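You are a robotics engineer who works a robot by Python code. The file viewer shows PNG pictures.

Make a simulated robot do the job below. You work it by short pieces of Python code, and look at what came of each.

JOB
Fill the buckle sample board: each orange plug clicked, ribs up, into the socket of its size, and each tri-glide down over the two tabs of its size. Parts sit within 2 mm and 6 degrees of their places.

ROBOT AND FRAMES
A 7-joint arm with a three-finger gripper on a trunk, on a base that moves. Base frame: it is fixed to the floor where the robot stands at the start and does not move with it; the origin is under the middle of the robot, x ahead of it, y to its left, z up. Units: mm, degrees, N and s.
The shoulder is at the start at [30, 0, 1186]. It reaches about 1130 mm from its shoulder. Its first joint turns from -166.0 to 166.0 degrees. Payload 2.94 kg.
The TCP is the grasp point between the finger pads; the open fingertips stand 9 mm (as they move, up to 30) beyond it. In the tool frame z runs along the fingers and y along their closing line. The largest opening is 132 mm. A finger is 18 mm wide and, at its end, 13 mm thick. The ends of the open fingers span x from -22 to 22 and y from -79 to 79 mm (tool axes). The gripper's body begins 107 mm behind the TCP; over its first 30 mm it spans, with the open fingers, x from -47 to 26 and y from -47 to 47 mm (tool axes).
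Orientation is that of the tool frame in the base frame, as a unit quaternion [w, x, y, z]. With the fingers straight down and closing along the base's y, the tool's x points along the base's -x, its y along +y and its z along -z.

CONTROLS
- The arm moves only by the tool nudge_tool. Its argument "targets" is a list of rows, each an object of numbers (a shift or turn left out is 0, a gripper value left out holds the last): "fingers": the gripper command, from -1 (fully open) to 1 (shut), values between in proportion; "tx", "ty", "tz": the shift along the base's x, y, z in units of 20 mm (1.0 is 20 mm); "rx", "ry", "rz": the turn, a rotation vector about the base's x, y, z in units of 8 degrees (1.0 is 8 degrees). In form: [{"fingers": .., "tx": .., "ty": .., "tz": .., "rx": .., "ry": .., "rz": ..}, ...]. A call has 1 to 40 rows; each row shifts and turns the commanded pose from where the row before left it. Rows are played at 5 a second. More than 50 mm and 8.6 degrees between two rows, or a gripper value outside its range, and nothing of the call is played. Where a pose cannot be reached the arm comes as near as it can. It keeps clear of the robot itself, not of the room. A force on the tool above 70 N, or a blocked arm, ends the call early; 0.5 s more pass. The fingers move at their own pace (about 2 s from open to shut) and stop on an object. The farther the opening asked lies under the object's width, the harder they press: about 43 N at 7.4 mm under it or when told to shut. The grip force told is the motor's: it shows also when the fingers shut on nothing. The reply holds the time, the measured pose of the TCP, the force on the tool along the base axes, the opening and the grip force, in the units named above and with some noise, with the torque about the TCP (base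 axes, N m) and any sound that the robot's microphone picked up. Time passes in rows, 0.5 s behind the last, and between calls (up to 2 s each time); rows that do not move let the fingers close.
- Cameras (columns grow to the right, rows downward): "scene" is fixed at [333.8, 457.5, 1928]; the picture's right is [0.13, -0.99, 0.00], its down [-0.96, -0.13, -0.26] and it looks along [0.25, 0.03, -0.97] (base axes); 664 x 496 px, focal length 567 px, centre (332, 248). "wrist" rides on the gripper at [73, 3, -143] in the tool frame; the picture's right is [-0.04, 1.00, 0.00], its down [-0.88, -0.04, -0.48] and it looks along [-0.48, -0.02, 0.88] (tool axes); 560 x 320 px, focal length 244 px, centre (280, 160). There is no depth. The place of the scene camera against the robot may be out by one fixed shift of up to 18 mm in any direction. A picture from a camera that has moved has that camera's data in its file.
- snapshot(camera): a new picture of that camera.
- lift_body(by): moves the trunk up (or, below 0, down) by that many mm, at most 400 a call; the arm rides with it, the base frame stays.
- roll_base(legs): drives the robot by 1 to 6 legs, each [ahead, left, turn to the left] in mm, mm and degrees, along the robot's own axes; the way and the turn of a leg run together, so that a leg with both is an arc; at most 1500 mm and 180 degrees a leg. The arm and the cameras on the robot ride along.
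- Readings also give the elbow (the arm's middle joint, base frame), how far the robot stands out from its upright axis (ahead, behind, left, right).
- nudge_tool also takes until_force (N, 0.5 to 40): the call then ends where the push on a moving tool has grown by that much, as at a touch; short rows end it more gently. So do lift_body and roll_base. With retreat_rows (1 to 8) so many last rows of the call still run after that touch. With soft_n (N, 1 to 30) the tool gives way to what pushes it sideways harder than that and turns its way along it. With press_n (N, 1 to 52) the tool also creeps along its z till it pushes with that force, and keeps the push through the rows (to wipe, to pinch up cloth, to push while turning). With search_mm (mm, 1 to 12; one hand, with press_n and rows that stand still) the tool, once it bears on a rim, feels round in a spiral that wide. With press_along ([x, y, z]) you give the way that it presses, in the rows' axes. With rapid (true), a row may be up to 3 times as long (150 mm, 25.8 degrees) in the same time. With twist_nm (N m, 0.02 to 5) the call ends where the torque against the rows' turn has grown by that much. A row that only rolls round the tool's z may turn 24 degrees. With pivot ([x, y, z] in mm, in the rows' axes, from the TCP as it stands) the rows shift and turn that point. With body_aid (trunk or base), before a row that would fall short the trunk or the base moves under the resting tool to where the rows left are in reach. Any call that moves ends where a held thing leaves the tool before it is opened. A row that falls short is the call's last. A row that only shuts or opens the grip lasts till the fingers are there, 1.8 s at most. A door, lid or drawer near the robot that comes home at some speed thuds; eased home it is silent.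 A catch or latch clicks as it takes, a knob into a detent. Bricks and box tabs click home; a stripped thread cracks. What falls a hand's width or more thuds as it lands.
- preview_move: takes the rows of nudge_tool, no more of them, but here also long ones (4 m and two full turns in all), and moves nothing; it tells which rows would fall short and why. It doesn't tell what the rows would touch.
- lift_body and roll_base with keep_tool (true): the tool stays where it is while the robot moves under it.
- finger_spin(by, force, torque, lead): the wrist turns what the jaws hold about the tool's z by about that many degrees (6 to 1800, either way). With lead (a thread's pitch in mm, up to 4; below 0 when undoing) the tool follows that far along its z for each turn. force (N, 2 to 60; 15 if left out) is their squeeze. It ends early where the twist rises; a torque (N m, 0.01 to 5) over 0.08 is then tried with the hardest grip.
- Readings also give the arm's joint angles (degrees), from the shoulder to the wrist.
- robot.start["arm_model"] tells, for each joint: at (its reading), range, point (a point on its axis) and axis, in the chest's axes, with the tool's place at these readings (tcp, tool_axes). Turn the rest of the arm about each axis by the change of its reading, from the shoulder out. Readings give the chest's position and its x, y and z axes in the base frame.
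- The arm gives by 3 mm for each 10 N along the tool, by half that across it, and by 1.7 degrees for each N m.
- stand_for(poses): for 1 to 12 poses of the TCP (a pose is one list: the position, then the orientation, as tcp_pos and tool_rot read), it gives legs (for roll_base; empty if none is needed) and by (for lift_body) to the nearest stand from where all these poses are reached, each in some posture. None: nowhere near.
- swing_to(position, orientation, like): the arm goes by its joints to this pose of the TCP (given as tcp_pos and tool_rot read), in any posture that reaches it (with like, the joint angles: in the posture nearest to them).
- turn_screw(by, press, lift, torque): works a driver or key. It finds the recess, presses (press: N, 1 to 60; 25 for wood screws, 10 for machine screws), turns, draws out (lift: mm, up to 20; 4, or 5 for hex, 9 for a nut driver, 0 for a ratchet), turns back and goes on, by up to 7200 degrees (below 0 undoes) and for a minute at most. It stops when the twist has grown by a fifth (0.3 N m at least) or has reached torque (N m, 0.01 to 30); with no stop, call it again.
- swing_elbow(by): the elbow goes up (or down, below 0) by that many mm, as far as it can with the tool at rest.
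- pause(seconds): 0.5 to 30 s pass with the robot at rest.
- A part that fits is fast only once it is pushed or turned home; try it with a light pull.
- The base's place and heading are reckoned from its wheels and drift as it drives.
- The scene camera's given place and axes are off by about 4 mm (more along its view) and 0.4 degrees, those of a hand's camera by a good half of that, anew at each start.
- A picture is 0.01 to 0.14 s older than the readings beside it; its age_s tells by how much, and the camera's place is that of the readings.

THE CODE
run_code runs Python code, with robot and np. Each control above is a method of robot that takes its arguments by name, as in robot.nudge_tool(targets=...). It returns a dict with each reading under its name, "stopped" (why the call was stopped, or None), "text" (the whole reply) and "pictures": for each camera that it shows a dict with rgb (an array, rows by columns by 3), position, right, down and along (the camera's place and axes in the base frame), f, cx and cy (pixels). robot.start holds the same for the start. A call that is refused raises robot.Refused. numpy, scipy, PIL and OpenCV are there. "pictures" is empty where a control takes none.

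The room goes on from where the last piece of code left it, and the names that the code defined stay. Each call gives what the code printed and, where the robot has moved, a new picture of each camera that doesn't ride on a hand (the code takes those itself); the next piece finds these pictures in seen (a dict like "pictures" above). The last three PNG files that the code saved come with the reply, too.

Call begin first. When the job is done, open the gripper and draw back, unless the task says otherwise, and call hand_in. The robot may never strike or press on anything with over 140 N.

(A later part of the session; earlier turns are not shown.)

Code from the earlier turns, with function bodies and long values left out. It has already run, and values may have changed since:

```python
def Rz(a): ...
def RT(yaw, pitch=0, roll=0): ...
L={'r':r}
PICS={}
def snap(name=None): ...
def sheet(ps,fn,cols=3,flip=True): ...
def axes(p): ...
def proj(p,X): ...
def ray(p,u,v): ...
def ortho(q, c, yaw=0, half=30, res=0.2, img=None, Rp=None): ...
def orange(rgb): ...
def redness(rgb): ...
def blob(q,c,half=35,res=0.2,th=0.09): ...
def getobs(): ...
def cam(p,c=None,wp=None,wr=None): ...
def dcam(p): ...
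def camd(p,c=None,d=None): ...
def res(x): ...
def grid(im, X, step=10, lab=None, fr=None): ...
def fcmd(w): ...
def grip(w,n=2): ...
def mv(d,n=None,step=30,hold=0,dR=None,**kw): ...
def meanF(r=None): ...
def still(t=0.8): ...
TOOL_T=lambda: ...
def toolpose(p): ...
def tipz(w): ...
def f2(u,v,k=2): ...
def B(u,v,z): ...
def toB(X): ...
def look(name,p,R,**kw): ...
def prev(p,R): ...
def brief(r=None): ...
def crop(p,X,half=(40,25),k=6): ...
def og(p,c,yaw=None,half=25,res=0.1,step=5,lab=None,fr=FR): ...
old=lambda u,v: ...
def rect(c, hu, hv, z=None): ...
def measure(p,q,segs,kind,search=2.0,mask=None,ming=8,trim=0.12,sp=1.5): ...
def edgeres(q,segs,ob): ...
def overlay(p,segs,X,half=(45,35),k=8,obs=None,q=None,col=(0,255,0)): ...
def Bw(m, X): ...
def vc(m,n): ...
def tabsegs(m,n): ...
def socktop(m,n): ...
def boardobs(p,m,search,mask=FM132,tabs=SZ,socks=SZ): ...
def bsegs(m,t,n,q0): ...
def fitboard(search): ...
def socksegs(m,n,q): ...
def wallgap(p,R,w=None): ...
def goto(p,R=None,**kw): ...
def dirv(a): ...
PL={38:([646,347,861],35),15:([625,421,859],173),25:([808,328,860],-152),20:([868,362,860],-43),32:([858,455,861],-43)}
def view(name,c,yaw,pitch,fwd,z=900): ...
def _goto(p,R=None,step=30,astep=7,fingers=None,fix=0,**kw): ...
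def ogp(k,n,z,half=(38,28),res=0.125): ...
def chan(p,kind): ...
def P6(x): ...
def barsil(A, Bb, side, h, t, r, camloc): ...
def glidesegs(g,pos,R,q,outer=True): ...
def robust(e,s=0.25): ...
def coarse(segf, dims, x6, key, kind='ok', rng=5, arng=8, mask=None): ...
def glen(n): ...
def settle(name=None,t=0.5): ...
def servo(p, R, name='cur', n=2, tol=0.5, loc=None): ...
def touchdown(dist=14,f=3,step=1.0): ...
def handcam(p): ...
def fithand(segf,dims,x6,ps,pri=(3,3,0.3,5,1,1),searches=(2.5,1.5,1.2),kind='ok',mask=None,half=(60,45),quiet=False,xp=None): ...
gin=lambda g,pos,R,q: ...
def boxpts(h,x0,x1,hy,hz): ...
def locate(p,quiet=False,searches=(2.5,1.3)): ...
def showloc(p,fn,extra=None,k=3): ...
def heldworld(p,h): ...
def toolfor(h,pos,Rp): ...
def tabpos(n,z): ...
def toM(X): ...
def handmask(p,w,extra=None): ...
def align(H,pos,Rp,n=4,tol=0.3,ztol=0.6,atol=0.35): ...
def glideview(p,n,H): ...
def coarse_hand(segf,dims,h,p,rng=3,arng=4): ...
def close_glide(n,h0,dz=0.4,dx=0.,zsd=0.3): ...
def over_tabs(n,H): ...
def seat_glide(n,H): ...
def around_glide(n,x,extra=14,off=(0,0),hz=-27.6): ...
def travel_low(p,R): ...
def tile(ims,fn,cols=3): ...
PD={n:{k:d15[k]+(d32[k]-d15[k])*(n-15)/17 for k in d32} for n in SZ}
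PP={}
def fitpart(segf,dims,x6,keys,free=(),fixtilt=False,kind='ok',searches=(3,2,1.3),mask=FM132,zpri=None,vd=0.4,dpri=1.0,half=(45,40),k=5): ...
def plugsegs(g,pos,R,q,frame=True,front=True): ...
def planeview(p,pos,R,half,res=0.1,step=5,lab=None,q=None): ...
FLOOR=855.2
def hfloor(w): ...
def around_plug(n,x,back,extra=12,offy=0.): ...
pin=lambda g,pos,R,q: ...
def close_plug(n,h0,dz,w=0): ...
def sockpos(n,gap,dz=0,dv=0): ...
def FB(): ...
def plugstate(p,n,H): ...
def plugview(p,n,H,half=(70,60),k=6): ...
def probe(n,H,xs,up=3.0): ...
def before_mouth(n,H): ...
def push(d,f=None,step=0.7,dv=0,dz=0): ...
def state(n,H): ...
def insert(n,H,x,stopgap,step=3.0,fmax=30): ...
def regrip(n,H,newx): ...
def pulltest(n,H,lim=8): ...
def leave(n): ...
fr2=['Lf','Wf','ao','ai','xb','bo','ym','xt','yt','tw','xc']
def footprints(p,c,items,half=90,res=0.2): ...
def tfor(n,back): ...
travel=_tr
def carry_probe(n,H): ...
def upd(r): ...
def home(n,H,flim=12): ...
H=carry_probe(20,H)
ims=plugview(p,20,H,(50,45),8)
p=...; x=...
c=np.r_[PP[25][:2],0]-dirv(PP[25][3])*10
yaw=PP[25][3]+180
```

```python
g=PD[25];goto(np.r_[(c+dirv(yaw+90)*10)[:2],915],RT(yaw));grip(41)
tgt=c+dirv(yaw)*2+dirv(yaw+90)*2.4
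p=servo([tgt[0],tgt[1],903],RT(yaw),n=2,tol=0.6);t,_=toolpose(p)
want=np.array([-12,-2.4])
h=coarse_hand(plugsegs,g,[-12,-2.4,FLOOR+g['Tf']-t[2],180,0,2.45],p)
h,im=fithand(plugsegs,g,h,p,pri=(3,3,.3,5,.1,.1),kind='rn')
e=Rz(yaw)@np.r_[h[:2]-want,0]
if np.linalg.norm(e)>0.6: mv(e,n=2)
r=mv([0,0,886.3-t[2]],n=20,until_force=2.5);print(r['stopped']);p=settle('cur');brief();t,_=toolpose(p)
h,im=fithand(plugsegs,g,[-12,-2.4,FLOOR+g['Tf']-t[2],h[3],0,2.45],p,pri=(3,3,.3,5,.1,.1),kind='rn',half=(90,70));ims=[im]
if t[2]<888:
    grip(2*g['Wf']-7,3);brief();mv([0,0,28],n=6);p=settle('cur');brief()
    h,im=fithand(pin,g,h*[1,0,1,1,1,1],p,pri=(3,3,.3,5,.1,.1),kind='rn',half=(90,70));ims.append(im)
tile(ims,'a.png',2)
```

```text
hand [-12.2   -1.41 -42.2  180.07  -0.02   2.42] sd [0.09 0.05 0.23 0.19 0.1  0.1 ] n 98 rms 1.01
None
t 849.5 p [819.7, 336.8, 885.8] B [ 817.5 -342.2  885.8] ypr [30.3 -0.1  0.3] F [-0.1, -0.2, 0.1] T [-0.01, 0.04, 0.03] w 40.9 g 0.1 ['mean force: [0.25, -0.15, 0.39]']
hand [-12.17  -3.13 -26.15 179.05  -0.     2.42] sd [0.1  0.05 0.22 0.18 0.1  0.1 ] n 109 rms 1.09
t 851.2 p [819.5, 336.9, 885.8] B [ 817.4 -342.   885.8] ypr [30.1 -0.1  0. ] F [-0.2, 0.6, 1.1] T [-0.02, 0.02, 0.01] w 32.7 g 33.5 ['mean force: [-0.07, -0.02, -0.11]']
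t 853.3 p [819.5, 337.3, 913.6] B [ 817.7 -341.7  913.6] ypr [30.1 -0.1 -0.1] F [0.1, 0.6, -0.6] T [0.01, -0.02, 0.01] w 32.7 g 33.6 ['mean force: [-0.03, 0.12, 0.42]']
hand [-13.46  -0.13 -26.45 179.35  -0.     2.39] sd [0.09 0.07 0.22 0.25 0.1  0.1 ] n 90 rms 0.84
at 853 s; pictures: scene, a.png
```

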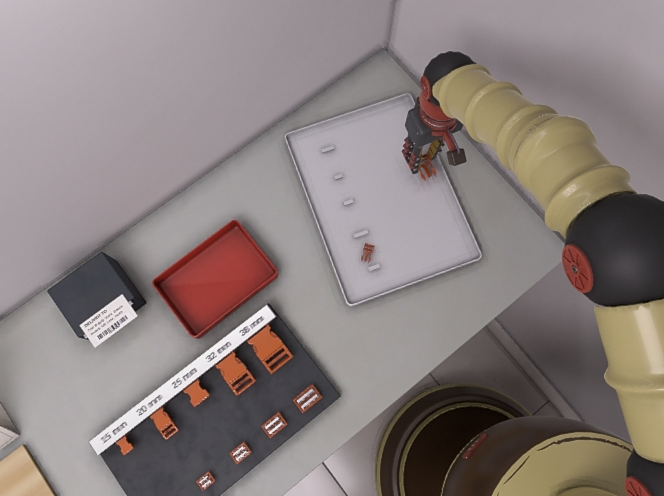

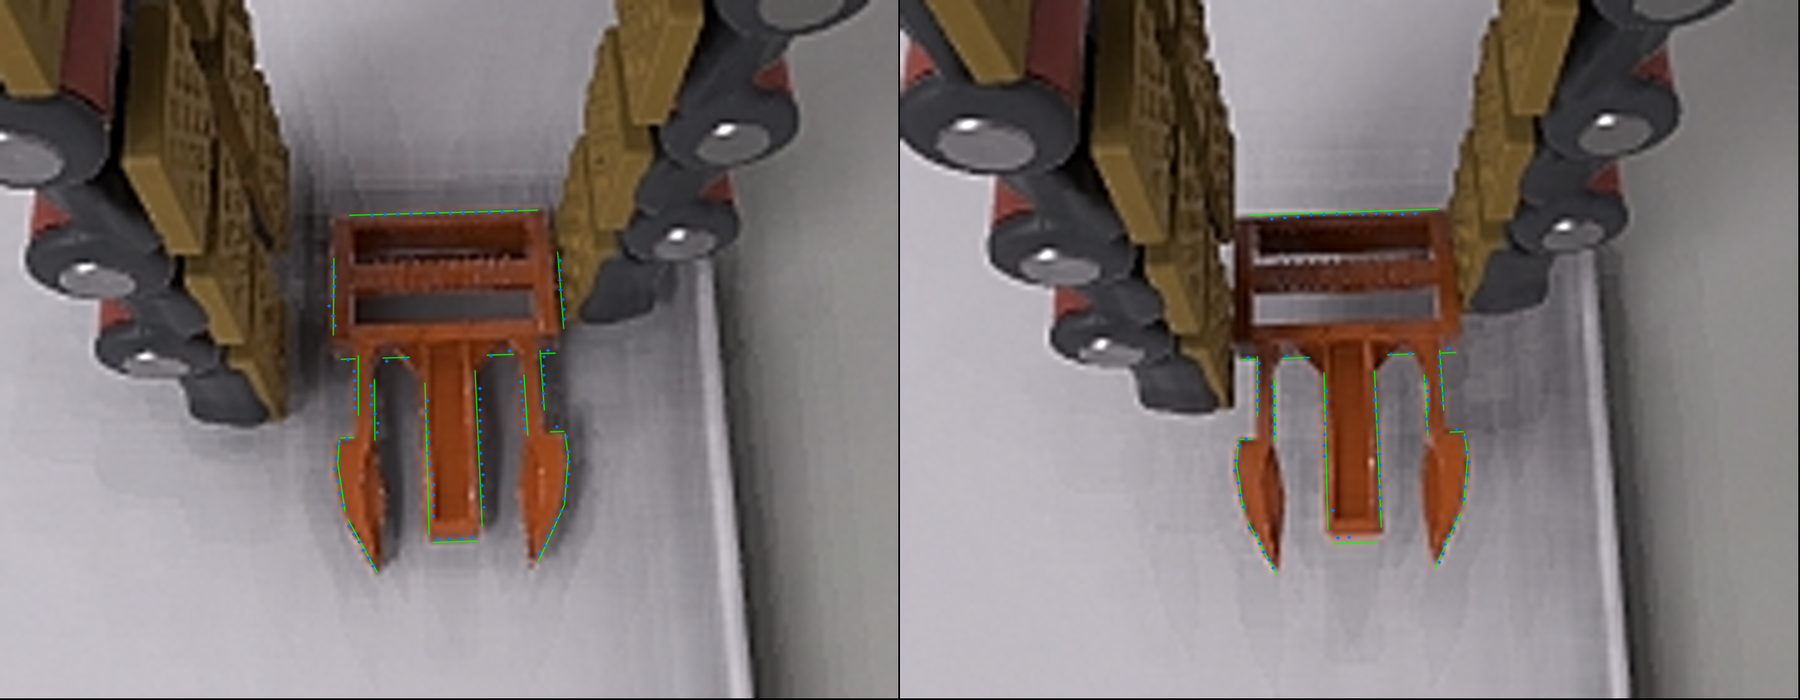

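```python
goto([735,365,915],RT(30));goto([735,365,915],RT(-85));goto([735,365,894],RT(-85))
print(touchdown(12,2.5,0.7));brief();mv([0,0,0.3]);grip(48);mv([0,0,28],n=5)
p=settle('cur');t,_=toolpose(p)
h=coarse_hand(plugsegs,g,[-13.3,0,FLOOR+g['Tf']-t[2],180,0,2.45],p)
h,im0=fithand(plugsegs,g,h,p,pri=(3,3,.3,5,.1,.1),kind='rn',half=(75,60))
pos,R=heldworld(p,h);PP[25]=np.r_[pos,np.degrees(np.arctan2(R[1,0],R[0,0])),0,2.45];print(PP[25])
goto([735,365,920],RT(5));goto([735,360,920],RT(PP[25][3]))
_tr=travel;travel=travel_low
h0,im=around_plug(25,PP[25],24.0,10);travel=_tr
assert L['r']['tcp_pos'][2]<886
H,ims=close_plug(25,h0,0.0);tile([im0,im]+ims,'a.png',2)
```

```text
True
t 862.4 p [734.6, 364.6, 886.4] B [ 777.  -262.3  886.4] ypr [-84.7   0.1   0.1] F [0.2, 0.5, 0.0] T [0.01, 0.0, 0.01] w 32.7 g 33.3 ["stopped in row 15: the force on the tool changed by as much as was asked; the commanded pose now lies on the row's line, as far along as the tool got"]
hand [-12.8    0.66 -54.18 179.51   0.02   2.45] sd [0.08 0.05 0.23 0.18 0.1  0.1 ] n 100 rms 0.79
[735.8288 378.3992 860.0103  94.6373   0.       2.45  ]
hand [ 24.81   0.5  -44.43   0.26  -0.     2.47] sd [0.15 0.05 0.24 0.21 0.1  0.1 ] n 80 rms 0.81
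t 881.9 p [735.3, 354.1, 884.4] B [ 770.1 -270.2  884.4] ypr [94.8 -0.2  0.3] F [0.4, 0.9, 1.0] T [-0.01, 0.01, 0.01] w 43.2 g 0.0 ['mean force: [-0.42, 0.11, 0.26]']
touch True [736.64 354.16 884.16]
hand [ 23.67   0.15 -24.64  -0.05   0.02   2.46] sd [0.12 0.05 0.17 0.19 0.1  0.1 ] n 81 rms 0.79
hand [ 23.68   0.07 -24.64   0.16   0.04   2.48] sd [0.09 0.09 0.1  0.33 0.1  0.1 ] n 141 rms 0.89
t 884.2 p [736.4, 353.4, 883.1] B [ 770.4 -271.5  883.1] ypr [94.8  0.   0.5] F [0.4, 0.2, 0.7] T [-0.01, 0.03, -0.01] w 32.8 g 41.7 ['mean force: [-0.09, -0.06, 0.05]']
hand [ 23.64  -0.12 -24.64  -0.92   0.07   2.5 ] sd [0.07 0.08 0.05 0.3  0.1  0.1 ] n 71 rms 0.83
t 886.6 p [735.6, 353.7, 909.4] B [ 770.  -270.7  909.4] ypr [94.8  0.   0.5] F [-0.8, -0.3, 0.3] T [0.0, 0.03, 0.02] w 32.8 g 41.0 ['mean force: [0.27, -0.28, -0.06]']
hand [ 23.48  -0.15 -24.64  -0.72   0.07   2.49] sd [0.08 0.08 0.05 0.29 0.1  0.1 ] n 144 rms 0.72
hand [ 22.79   0.1  -23.08   0.09   1.41   4.13] sd [0.4  0.1  0.68 0.35 0.63 0.63] n 142 rms 0.87
hand [ 23.92  -0.21 -25.46  -0.53   0.4    1.7 ] sd [0.36 0.09 0.61 0.31 0.59 0.59] n 72 rms 0.69
at 887 s; pictures: scene, a.png
```

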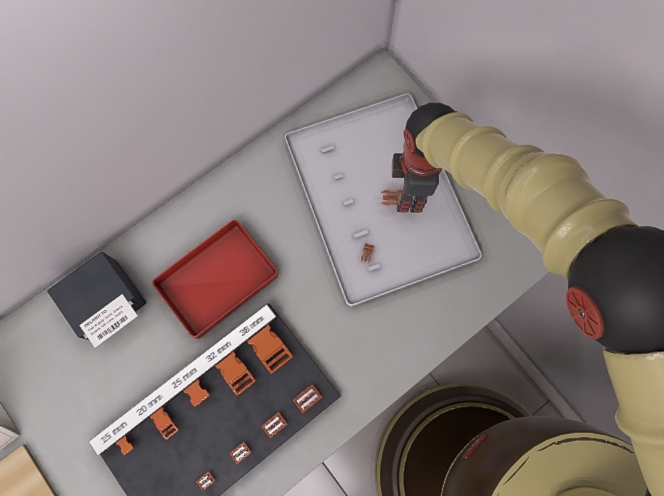

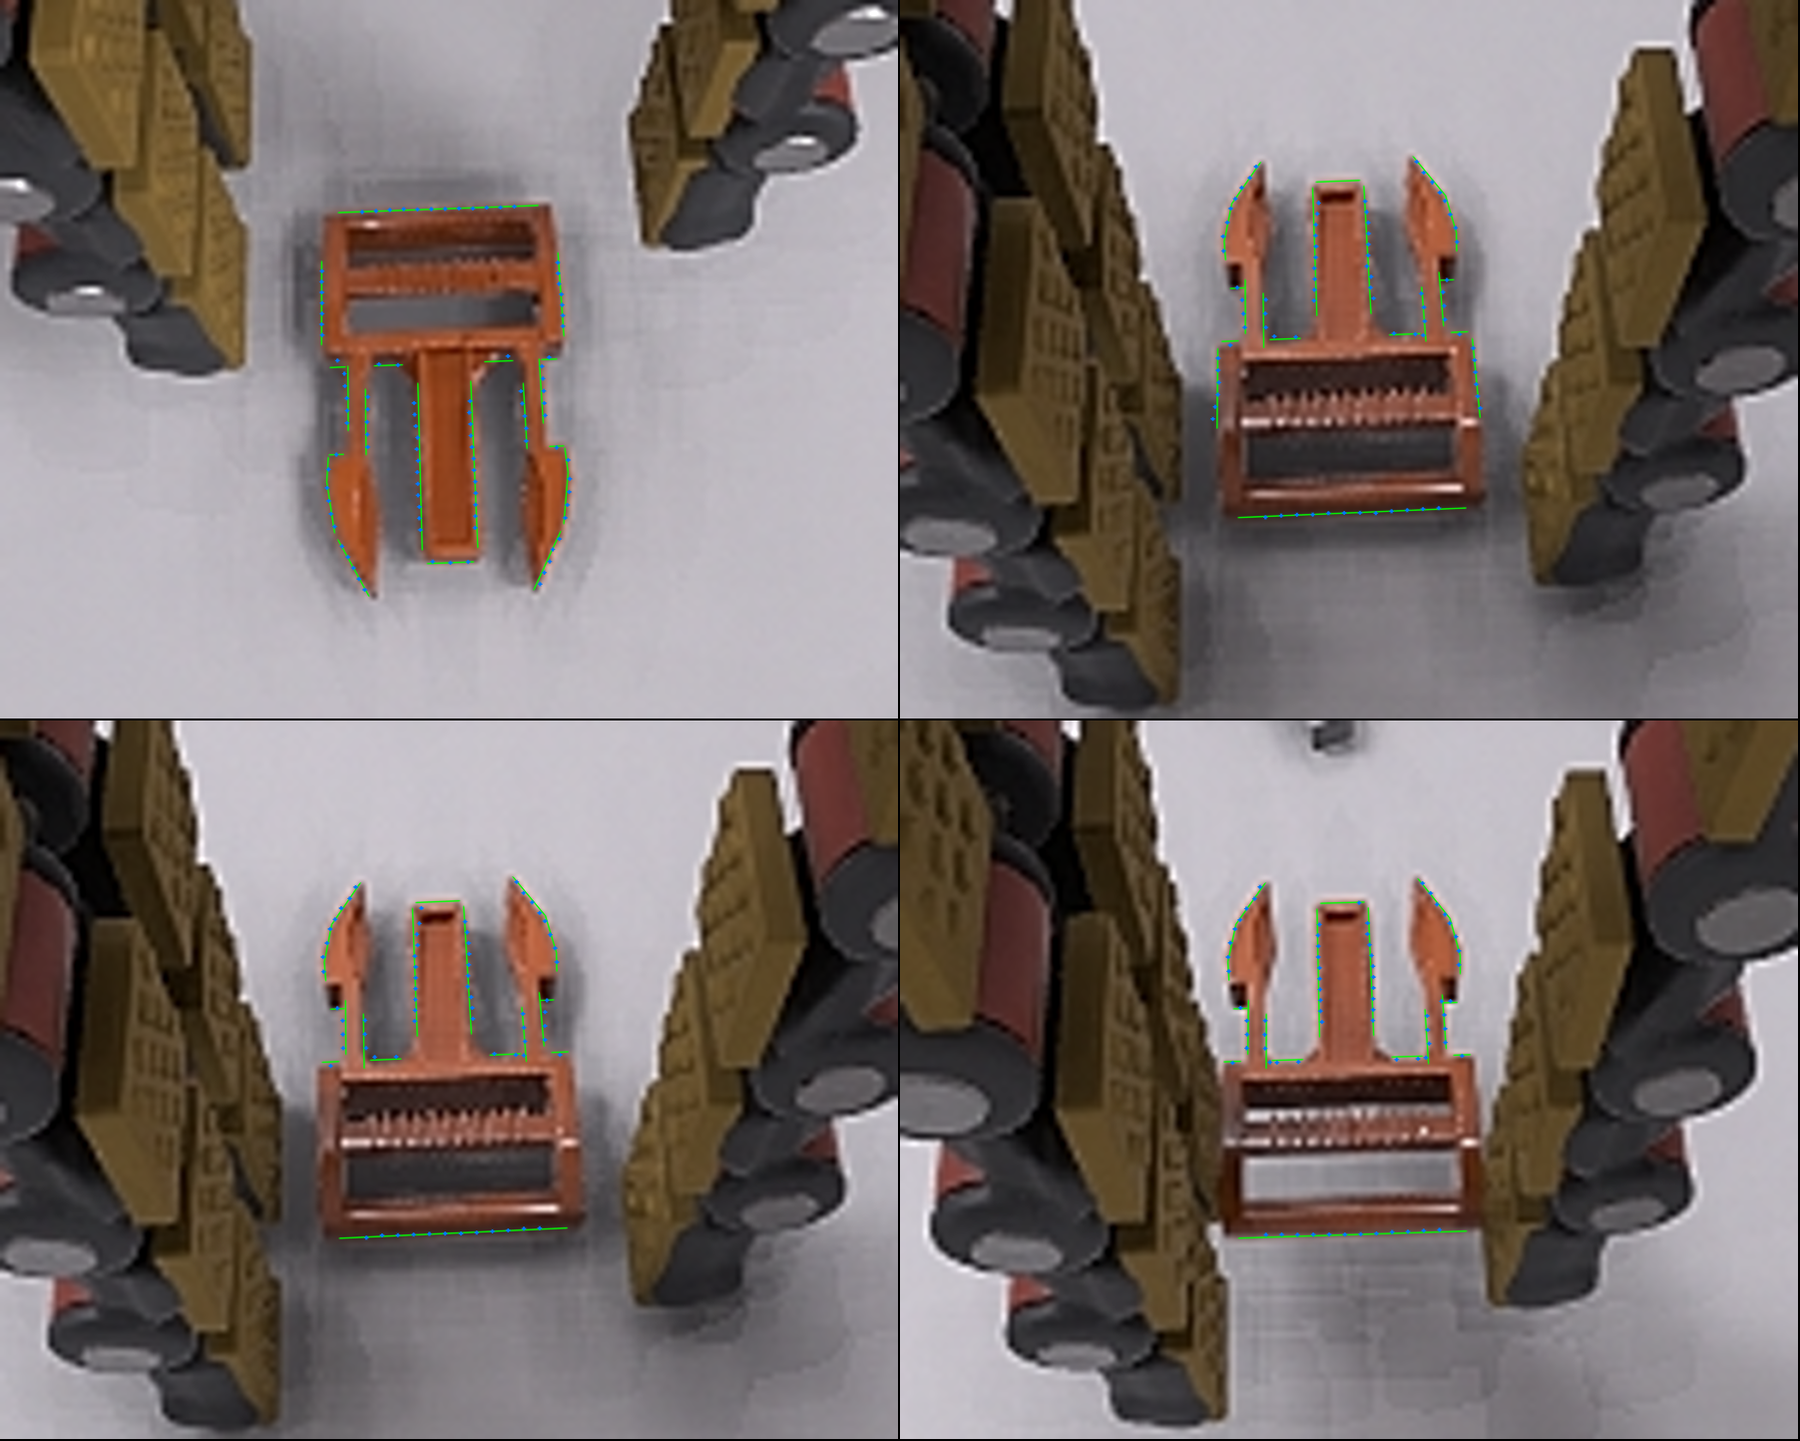

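```python
H=carry_probe(25,H)
p=before_mouth(25,H);ims=plugview(p,25,H,(55,50),7)
push(7.5,3);p,x=state(25,H)
tile(ims+plugview(p,25,H,(55,50),7),'a.png',2)
```

```text
loc [ 0.54 -0.57  0.31  0.03  0.06 -0.09] sd [0.12 0.1  0.07] n 296 rms 0.53
(array([-25.0642,  -0.1049,  20.4346]), array([ 0.3503,  0.0883, -3.0071]))
 err [ 0.79  1.19 -1.15] ang [-0.    0.01  0.16] d [0.38 0.28 0.36] F [ 0.17 -0.02  0.04]
 err [ 0.03 -0.19 -0.08] ang [-0.01  0.07  0.16] d [ 0.93 -0.01 -0.23] F [0.03 0.26 0.26]
probe 26.114950621663972 True F [-0.   0.5  2. ] edge in plug frame [26.56  0.05 -3.33] expected z -3.085294117647059
 err [-1.41  0.59 -2.76] ang [-0.05 -0.02  0.16] d [0.45 0.11 0.09] F [-0.05  0.45 -0.02]
 err [-0.5   0.48  0.09] ang [0.01 0.06 0.16] d [ 0.88 -0.21  0.25] F [ 0.03 -0.27 -0.34]
probe 9.184485186499192 True F [-0.3  0.2  1.3] edge in plug frame [ 8.81 -0.32 -3.56] expected z -3.085294117647059
offsets [-0.05 -0.28] slope deg 0.75
hand [ 23.65  -0.17 -24.97  -0.63   0.07   1.96] sd [0.07 0.08 0.01 0.28 0.01 0.01] n 72 rms 0.70
 err [ 0.45 -0.7  -0.45] ang [-0.06  0.13  0.06] d [0.05 0.53 0.53] F [ 0.43 -0.11  0.21]
 err [-0.04  0.29 -0.58] ang [-0.07  0.15  0.05] d [0.34 0.66 0.09] F [ 0.04 -0.17  0.1 ]
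 err [-0.4   0.05  0.35] ang [-0.06  0.13  0.06] d [ 0.13 -1.02 -0.32] F [-0.13  0.15  0.49]
 err [ 0.2  -0.95 -0.88] ang [-0.04  0.14  0.06] d [ 0.89 -0.14 -0.17] F [-0.58 -0.15 -0.07]
 err [-0.08  0.71  0.13] ang [-0.06  0.13  0.06] d [0.07 0.03 0.41] F [ 0.15 -0.34 -0.09]
 err [-0.05  0.7   0.12] ang [-0.06  0.13  0.06] d [0.14 0.01 0.42] F [-0.13 -0.08 -0.09]
gap 26.76 dv 0.26 dz -0.18 ang [-0.1  0.1 -0.1] F [ 0.3 -0.1 -0.3] T [-0.01  0.01 -0.02] w 32.8
at 919 s; pictures: scene, a.png
```

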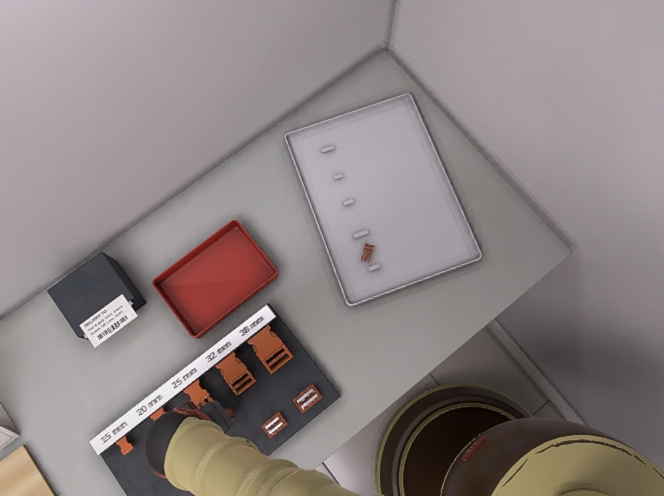

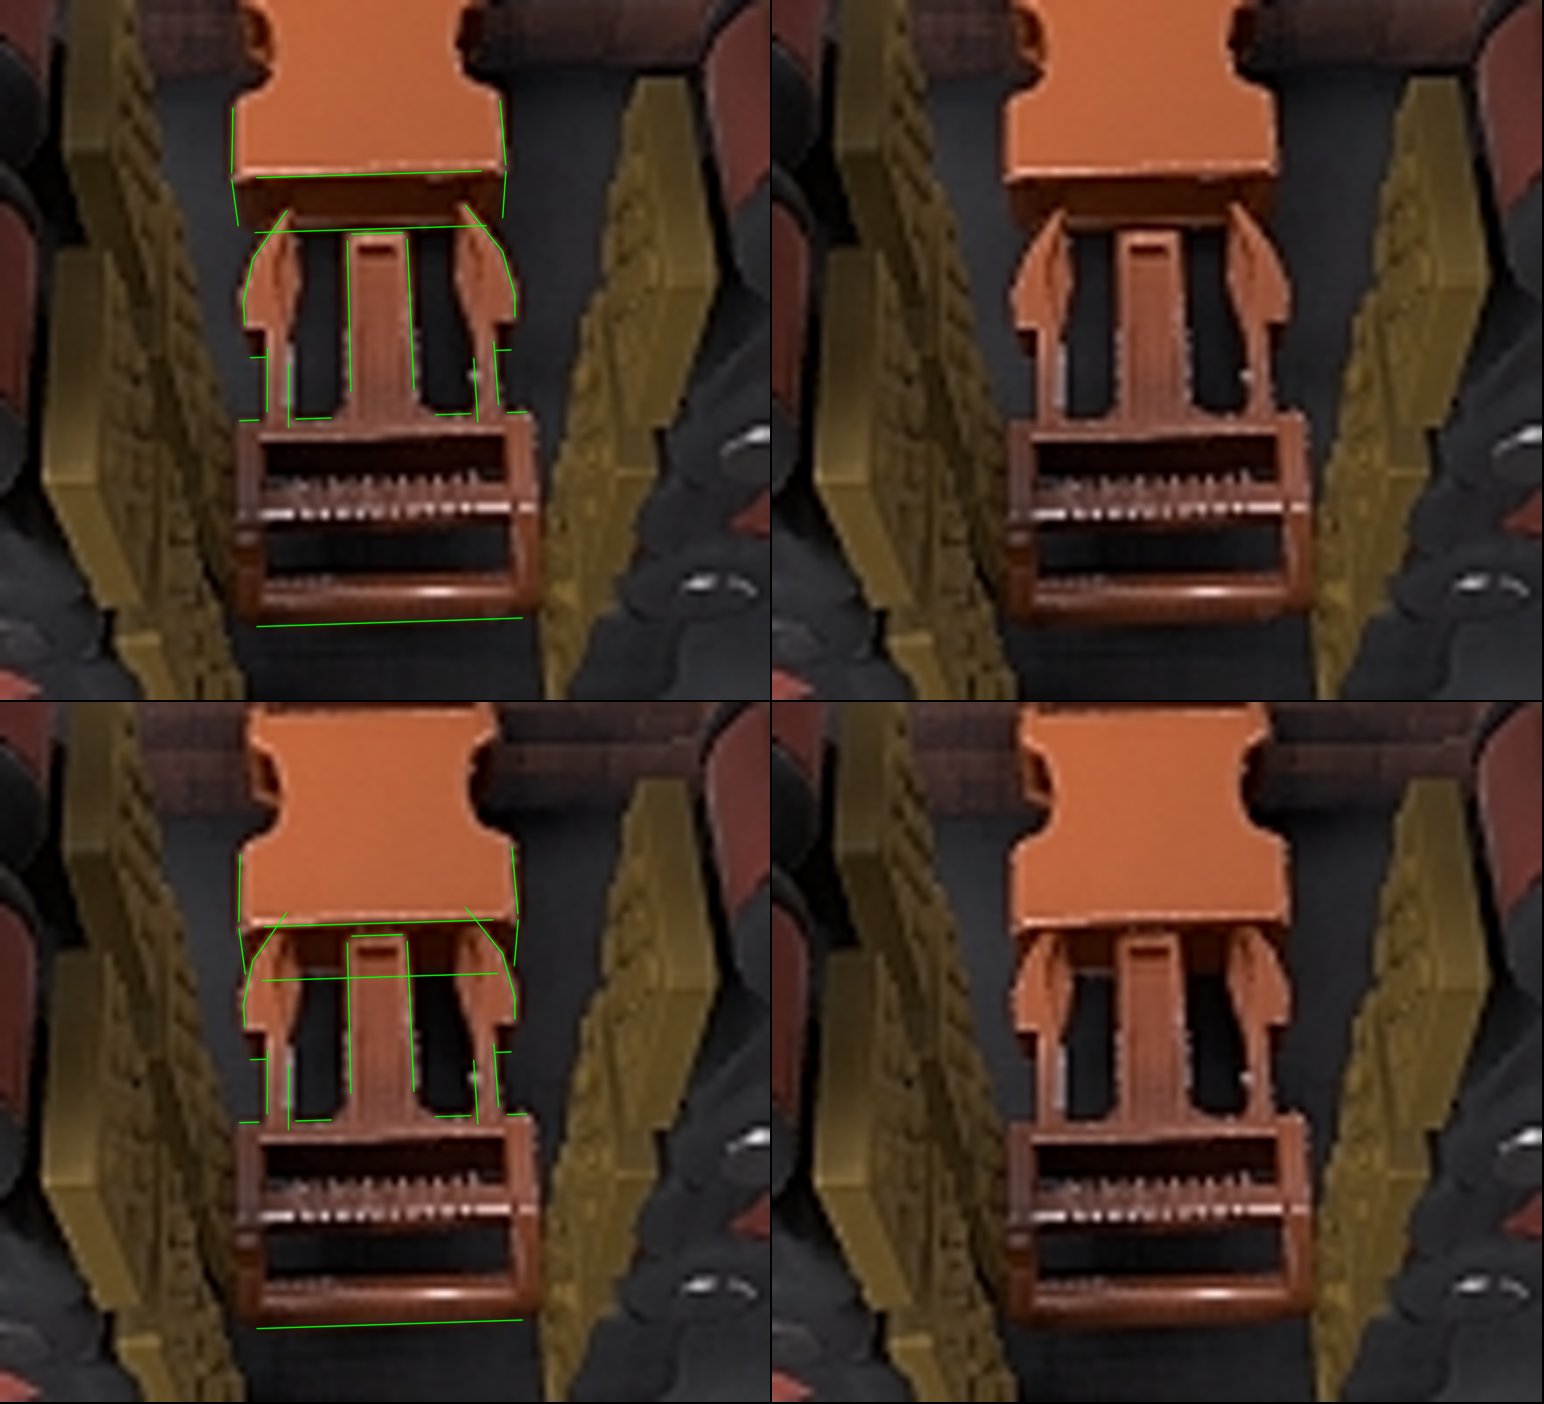

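```python
p,x=insert(25,H,x,3.5,step=2.5,fmax=16);ok=False
if -x[0]<4.5: p,x,ok=home(25,H,11)
ims=plugview(p,25,H,(55,50),7)
if ok and pulltest(25,H,6):
    ims+=leave(25)
    travel([660,420,925],RT(10),z=955);grip(132)
    look('T4',[665,418,905],RT(-7))
    c,yaw=PL[15];x=np.r_[np.array(c[:2])+dirv(yaw)[:2]*-2,FLOOR+PD[15]['Tf'],yaw,0,2.5]
    x=coarse(plugsegs,PD[15],x,'T4',rng=5,arng=8)
    PP[15],PD[15],i1=fitpart(plugsegs,PD[15],x,['T4','P15a','P15b','P15c'],free=fr2,searches=(2.5,2,1.3),dpri=0.4,kind='rn',zpri=(FLOOR+PD[15]['Tf'],0.4),half=(50,45),k=6)
    tile([footprints(PICS['T4'],[630,420,860],[(tfor(15,19),PP[15][3],28)],(55,50),0.15),footprints(PICS['T4'],[630,420,860],[(tfor(15,3),PP[15][3],28)],(55,50),0.15)]+i1[:2],'b.png',2)
tile(ims,'a.png',2)
```

```text
gap 23.99 dv 0.14 dz -0.26 ang [-0.1  0.  -0. ] F [-1.8 -0.2  0.1] T [-0.05  0.06  0.01] w 32.8 
gap 21.39 dv -0.12 dz -0.24 ang [-0.1  0.  -0. ] F [-2.5 -0.  -0.1] T [-0.01  0.05  0.01] w 32.8 
gap 19.59 dv -0.23 dz -0.28 ang [-0.   0.   0.1] F [-4.2  0.3  0.1] T [-0.    0.08  0.  ] w 32.8 
gap 15.80 dv -0.19 dz -0.35 ang [-0.1  0.  -0. ] F [-3.7  0.4  0.4] T [-0.01  0.04  0.03] w 32.8 
gap 14.56 dv -0.08 dz -0.35 ang [-0.1 -0.   0.1] F [-3.2 -0.2  0.1] T [ 0.01  0.04 -0.01] w 32.8 
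gap 11.98 dv -0.20 dz 0.20 ang [0.  0.  0.1] F [-3.   0.7 -1.3] T [-0.01  0.1   0.04] w 32.8 
gap 8.93 dv 0.01 dz 0.51 ang [-0.1 -0.1  0.1] F [-3.1 -0.8 -0.4] T [-0.01  0.08  0.01] w 32.8 
gap 6.42 dv -0.14 dz 0.73 ang [-0. -0. -0.] F [-3.1  0.1 -0. ] T [ 0.01  0.04 -0.01] w 32.8 
gap 3.85 dv -0.16 dz -0.01 ang [-0.1  0.  -0. ] F [-1.5 -0.  -0.8] T [0.02 0.05 0.02] w 32.8 
gap 3.10 dv -0.20 dz 0.09 ang [-0. -0.  0.] F [-2.5  0.2 -0. ] T [0.03 0.06 0.01] w 32.8 
gap 1.68 dv -0.11 dz -0.01 ang [-0.1 -0.   0. ] F [-3.2  0.2  0.6] T [-0.02  0.05 -0.01] w 32.8 
   >> heard: snap
    ['heard: snap']
gap 0.34 dv -0.21 dz 0.16 ang [-0.1 -0.  -0.2] F [-0.7 -1.7 -0.1] T [ 0.01 -0.01 -0.01] w 32.8 
gap 0.26 dv -0.20 dz 0.09 ang [-0.  -0.2 -0. ] F [-4.7 -1.3  0.3] T [-0.04 -0.01  0.04] w 32.8 
gap 0.17 dv -0.20 dz 0.09 ang [-0.1 -0.2 -0. ] F [-4.3  0.9  0.9] T [-0.16  0.04  0.  ] w 32.8 
gap 0.15 dv -0.17 dz 0.15 ang [-0.1 -0.  -0.1] F [ 2.8 -0.2 -0.8] T [ 0.03  0.03 -0.03] w 32.8 
gap 0.19 dv -0.27 dz 0.20 ang [-0.1  0.1 -0.4] F [ 6.5 -0.7 -2.4] T [ 0.01 -0.12 -0.04] w 32.8 
gap 0.20 dv -0.16 dz 0.38 ang [-0.2  0.2 -0.3] F [ 3.8 -1.4 -1. ] T [ 0.15 -0.02 -0.06] w 32.8 
holds True
pose [627.75 422.65 858.34 170.92  -2.18   2.27] sd [0.26 0.2  0.36 0.11 0.39 0.47] {'Lf': 15.62, 'Wf': 9.84, 'ao': 7.92, 'ai': 6.36, 'xb': 10.34, 'bo': 9.58, 'ym': 8.75, 'xt': 22.89, 'yt': 6.52, 'tw': 2.28, 'xc': 19.96} n 356 rms 0.73
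at 957 s; pictures: scene, b.png, a.png
```

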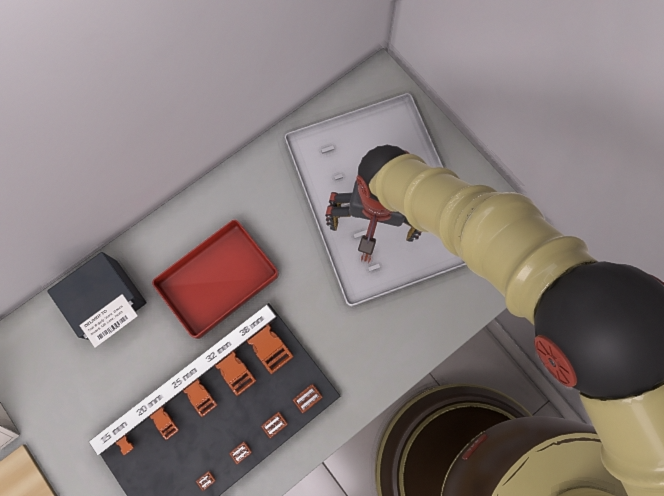

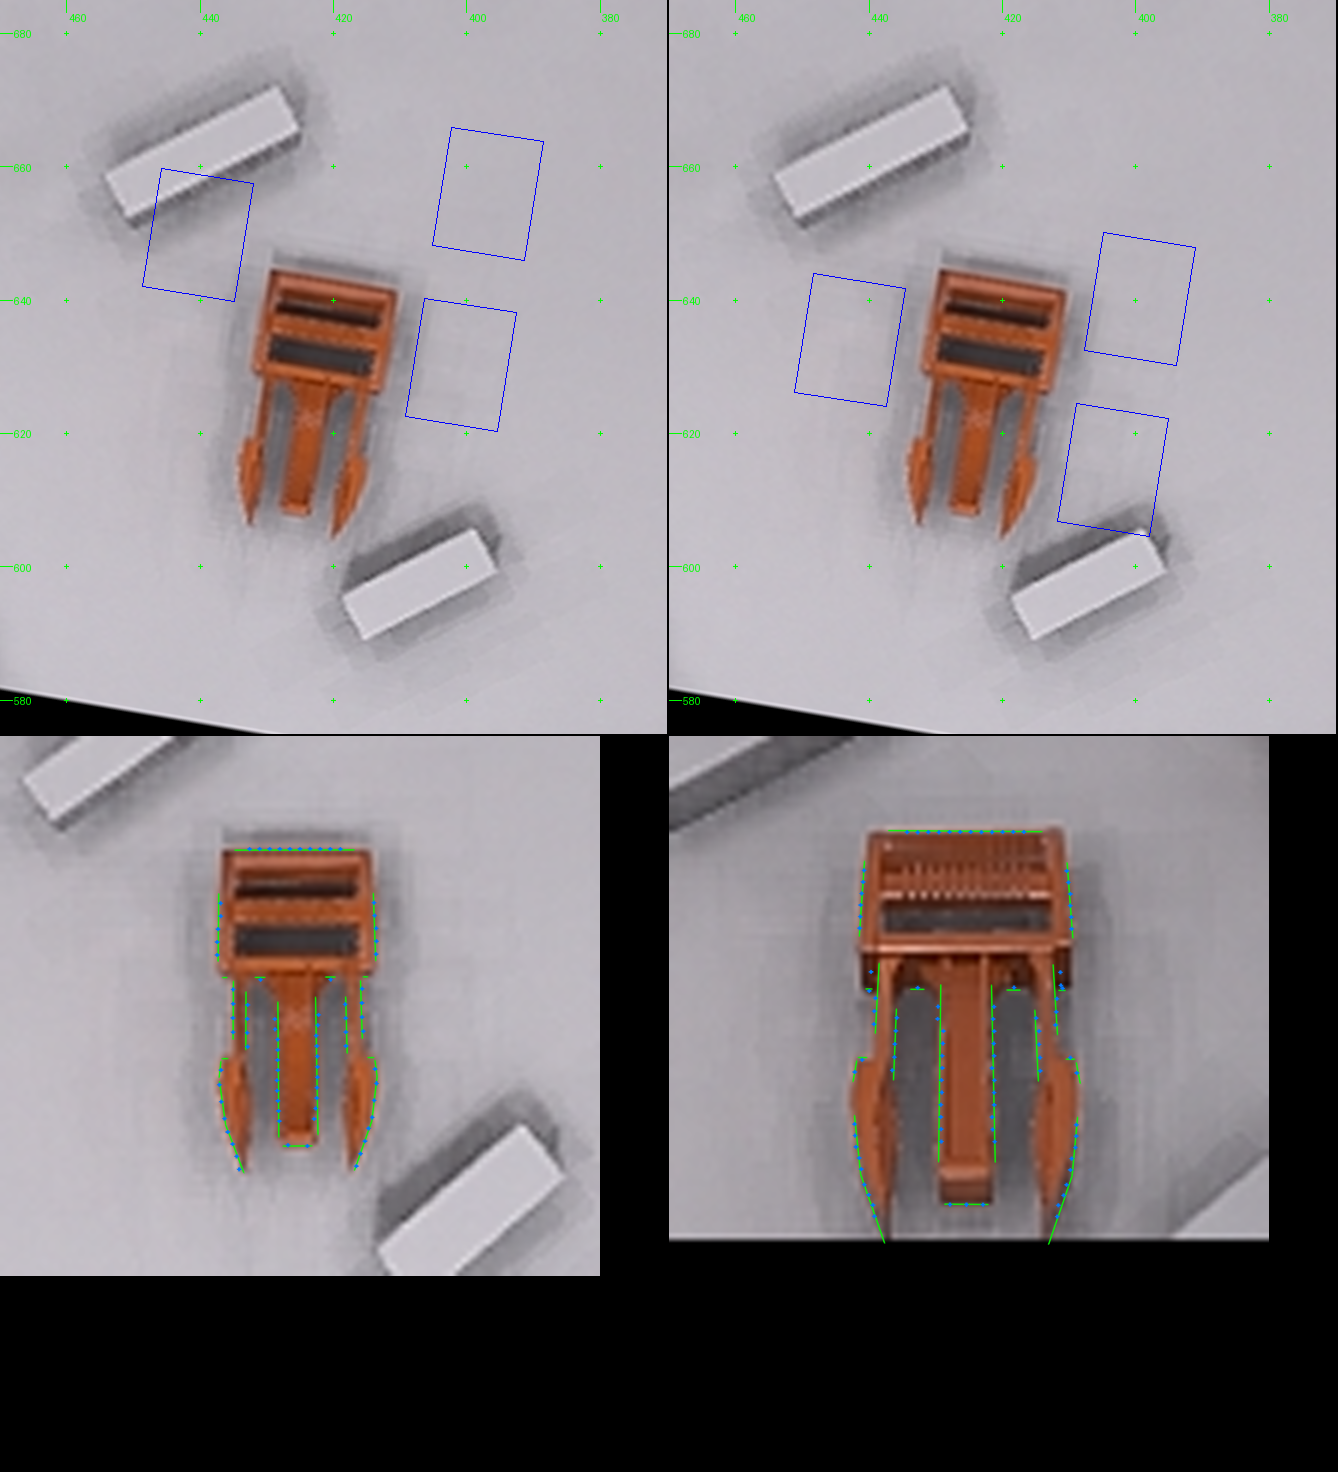

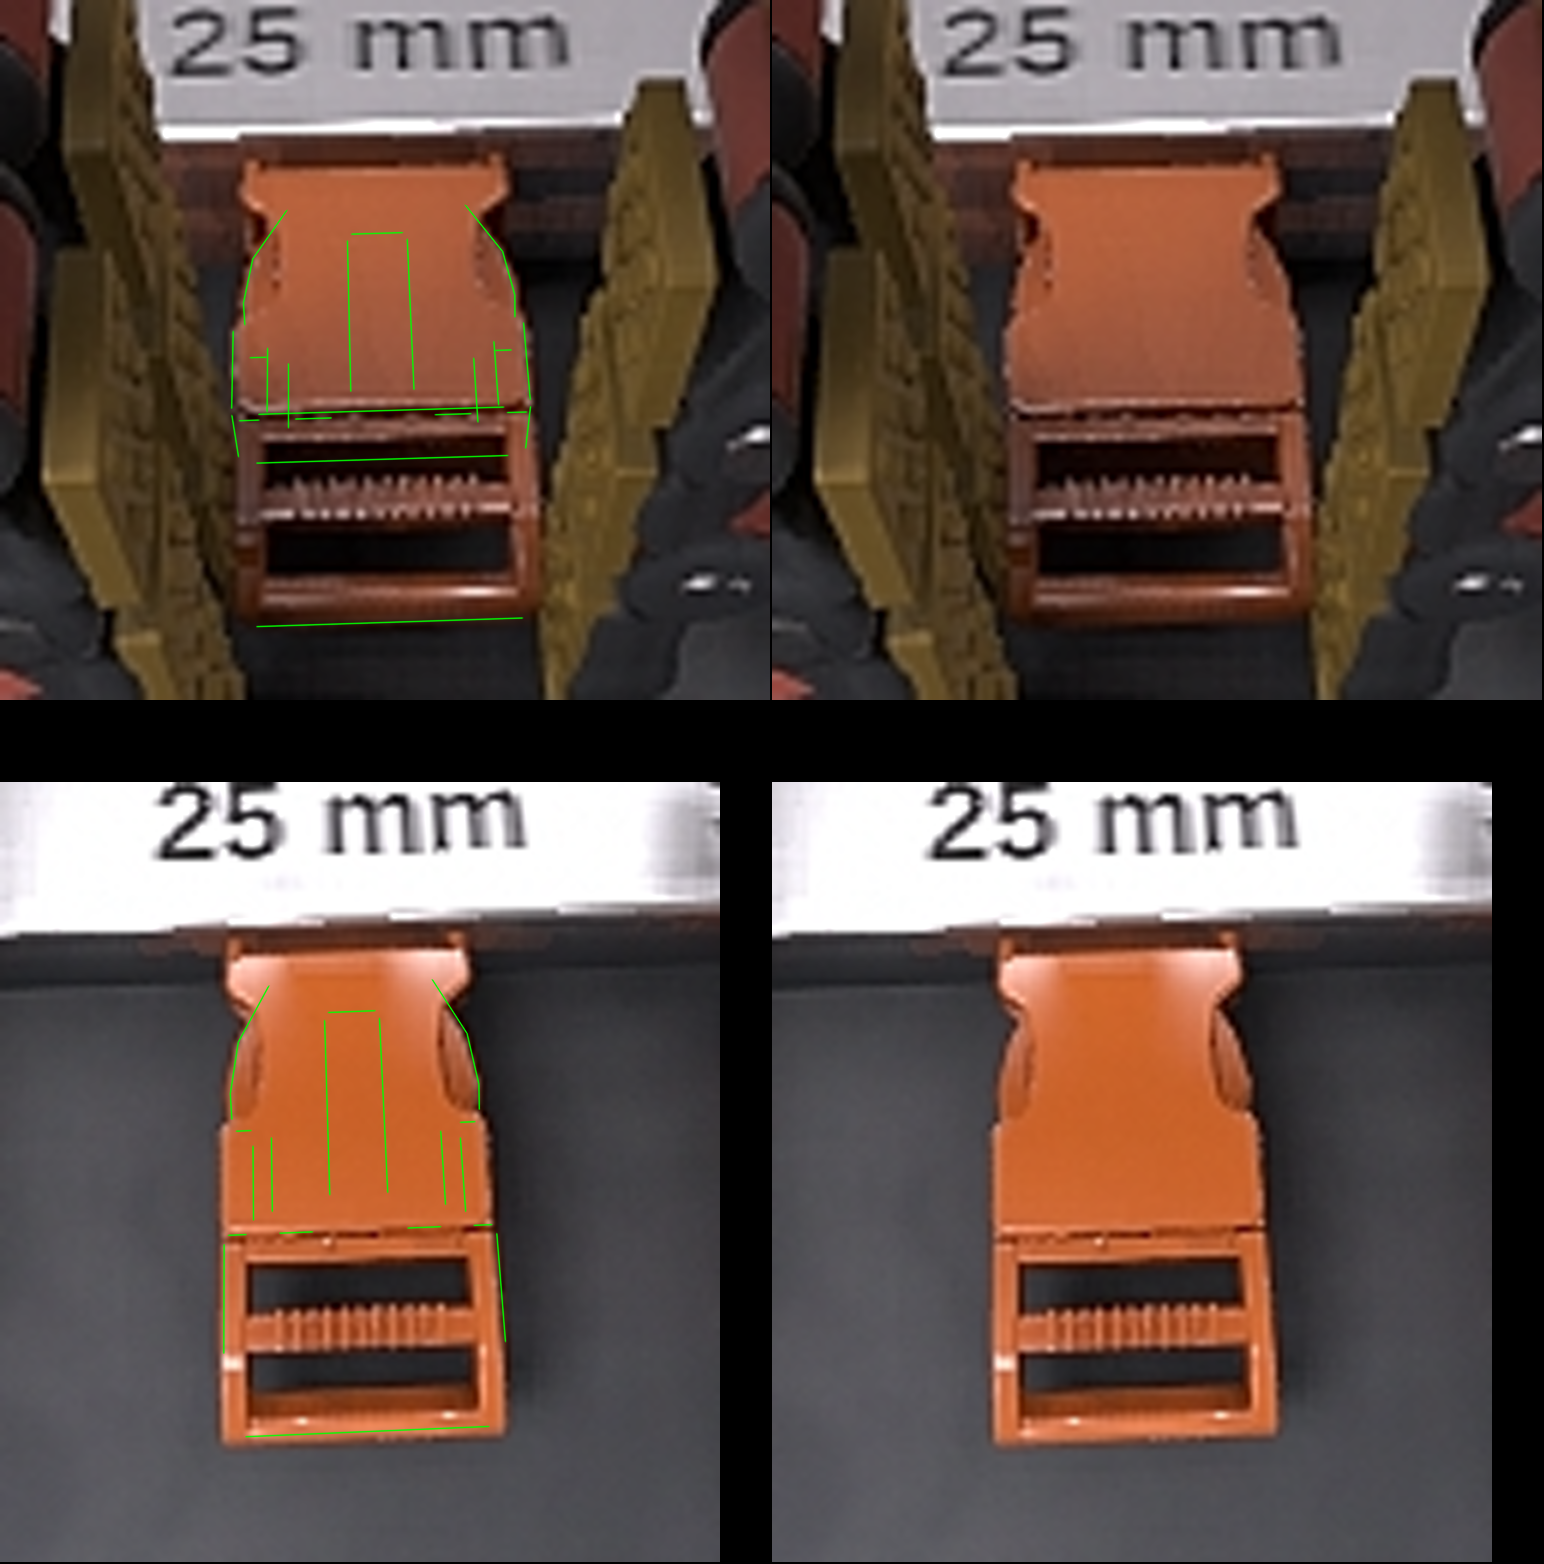

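```python
mv([0,0,25]);grip(28)
t=tfor(15,8)
goto([t[0],t[1],925],RT(80));goto([t[0],t[1],920],RT(PP[15][3]))
PP[15][4:]=[0,2.45]
_tr=travel;travel=travel_low
h0,im=around_plug(15,PP[15],8.0,8);travel=_tr
ims=[im]
if L['r']['tcp_pos'][2]<885.5:
    H,i2=close_plug(15,h0,0.0);ims+=i2
tile(ims,'a.png',2)
```

```text
hand [  9.27   1.94 -45.51  -1.12  -0.     2.45] sd [0.16 0.08 0.29 0.48 0.1  0.1 ] n 38 rms 1.11
t 976.9 p [633.9, 420.1, 883.2] B [ 745.2 -151.8  883.2] ypr [170.1   0.    0. ] F [-0.4, 0.3, 1.4] T [0.01, -0.02, -0.01] w 27.7 g 0.1 ['mean force: [-0.09, -0.45, 0.62]']
touch True [635.68 420.88 883.15]
hand [  8.25  -1.13 -25.66   4.46   0.01   2.45] sd [0.13 0.07 0.19 0.32 0.1  0.1 ] n 39 rms 1.17
hand [  8.12   0.33 -25.67  -1.31   0.01   2.45] sd [0.11 0.14 0.1  0.71 0.1  0.1 ] n 65 rms 1.00
t 979.1 p [633.6, 419.6, 882.9] B [ 744.6 -152.   882.9] ypr [170.1   0.1  -0.1] F [-0.4, -0.6, 0.0] T [0.01, -0.03, 0.02] w 19.4 g 35.7 ['mean force: [-0.1, -0.02, 0.42]']
hand [  8.43   0.8  -25.68  -0.79   0.     2.46] sd [0.1  0.18 0.05 0.8  0.1  0.1 ] n 30 rms 1.03
t 981.4 p [633.6, 418.8, 908.7] B [ 744.  -152.5  908.7] ypr [170.1   0.1  -0.1] F [0.8, -0.3, -0.8] T [-0.02, -0.01, -0.01] w 19.4 g 36.3 ['mean force: [0.06, 0.04, -0.06]']
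hand [  8.38   0.29 -25.68  -2.11   0.     2.47] sd [0.1  0.19 0.05 0.84 0.1  0.1 ] n 73 rms 1.08
hand [  8.17   0.4  -26.36  -1.49  -0.53   5.39] sd [0.68 0.14 1.45 0.72 1.86 1.72] n 66 rms 0.95
hand [  8.31   0.25 -25.94  -1.69  -6.74   5.55] sd [0.75 0.16 1.62 0.72 1.5  1.41] n 34 rms 0.75
at 981 s; pictures: scene, a.png
```

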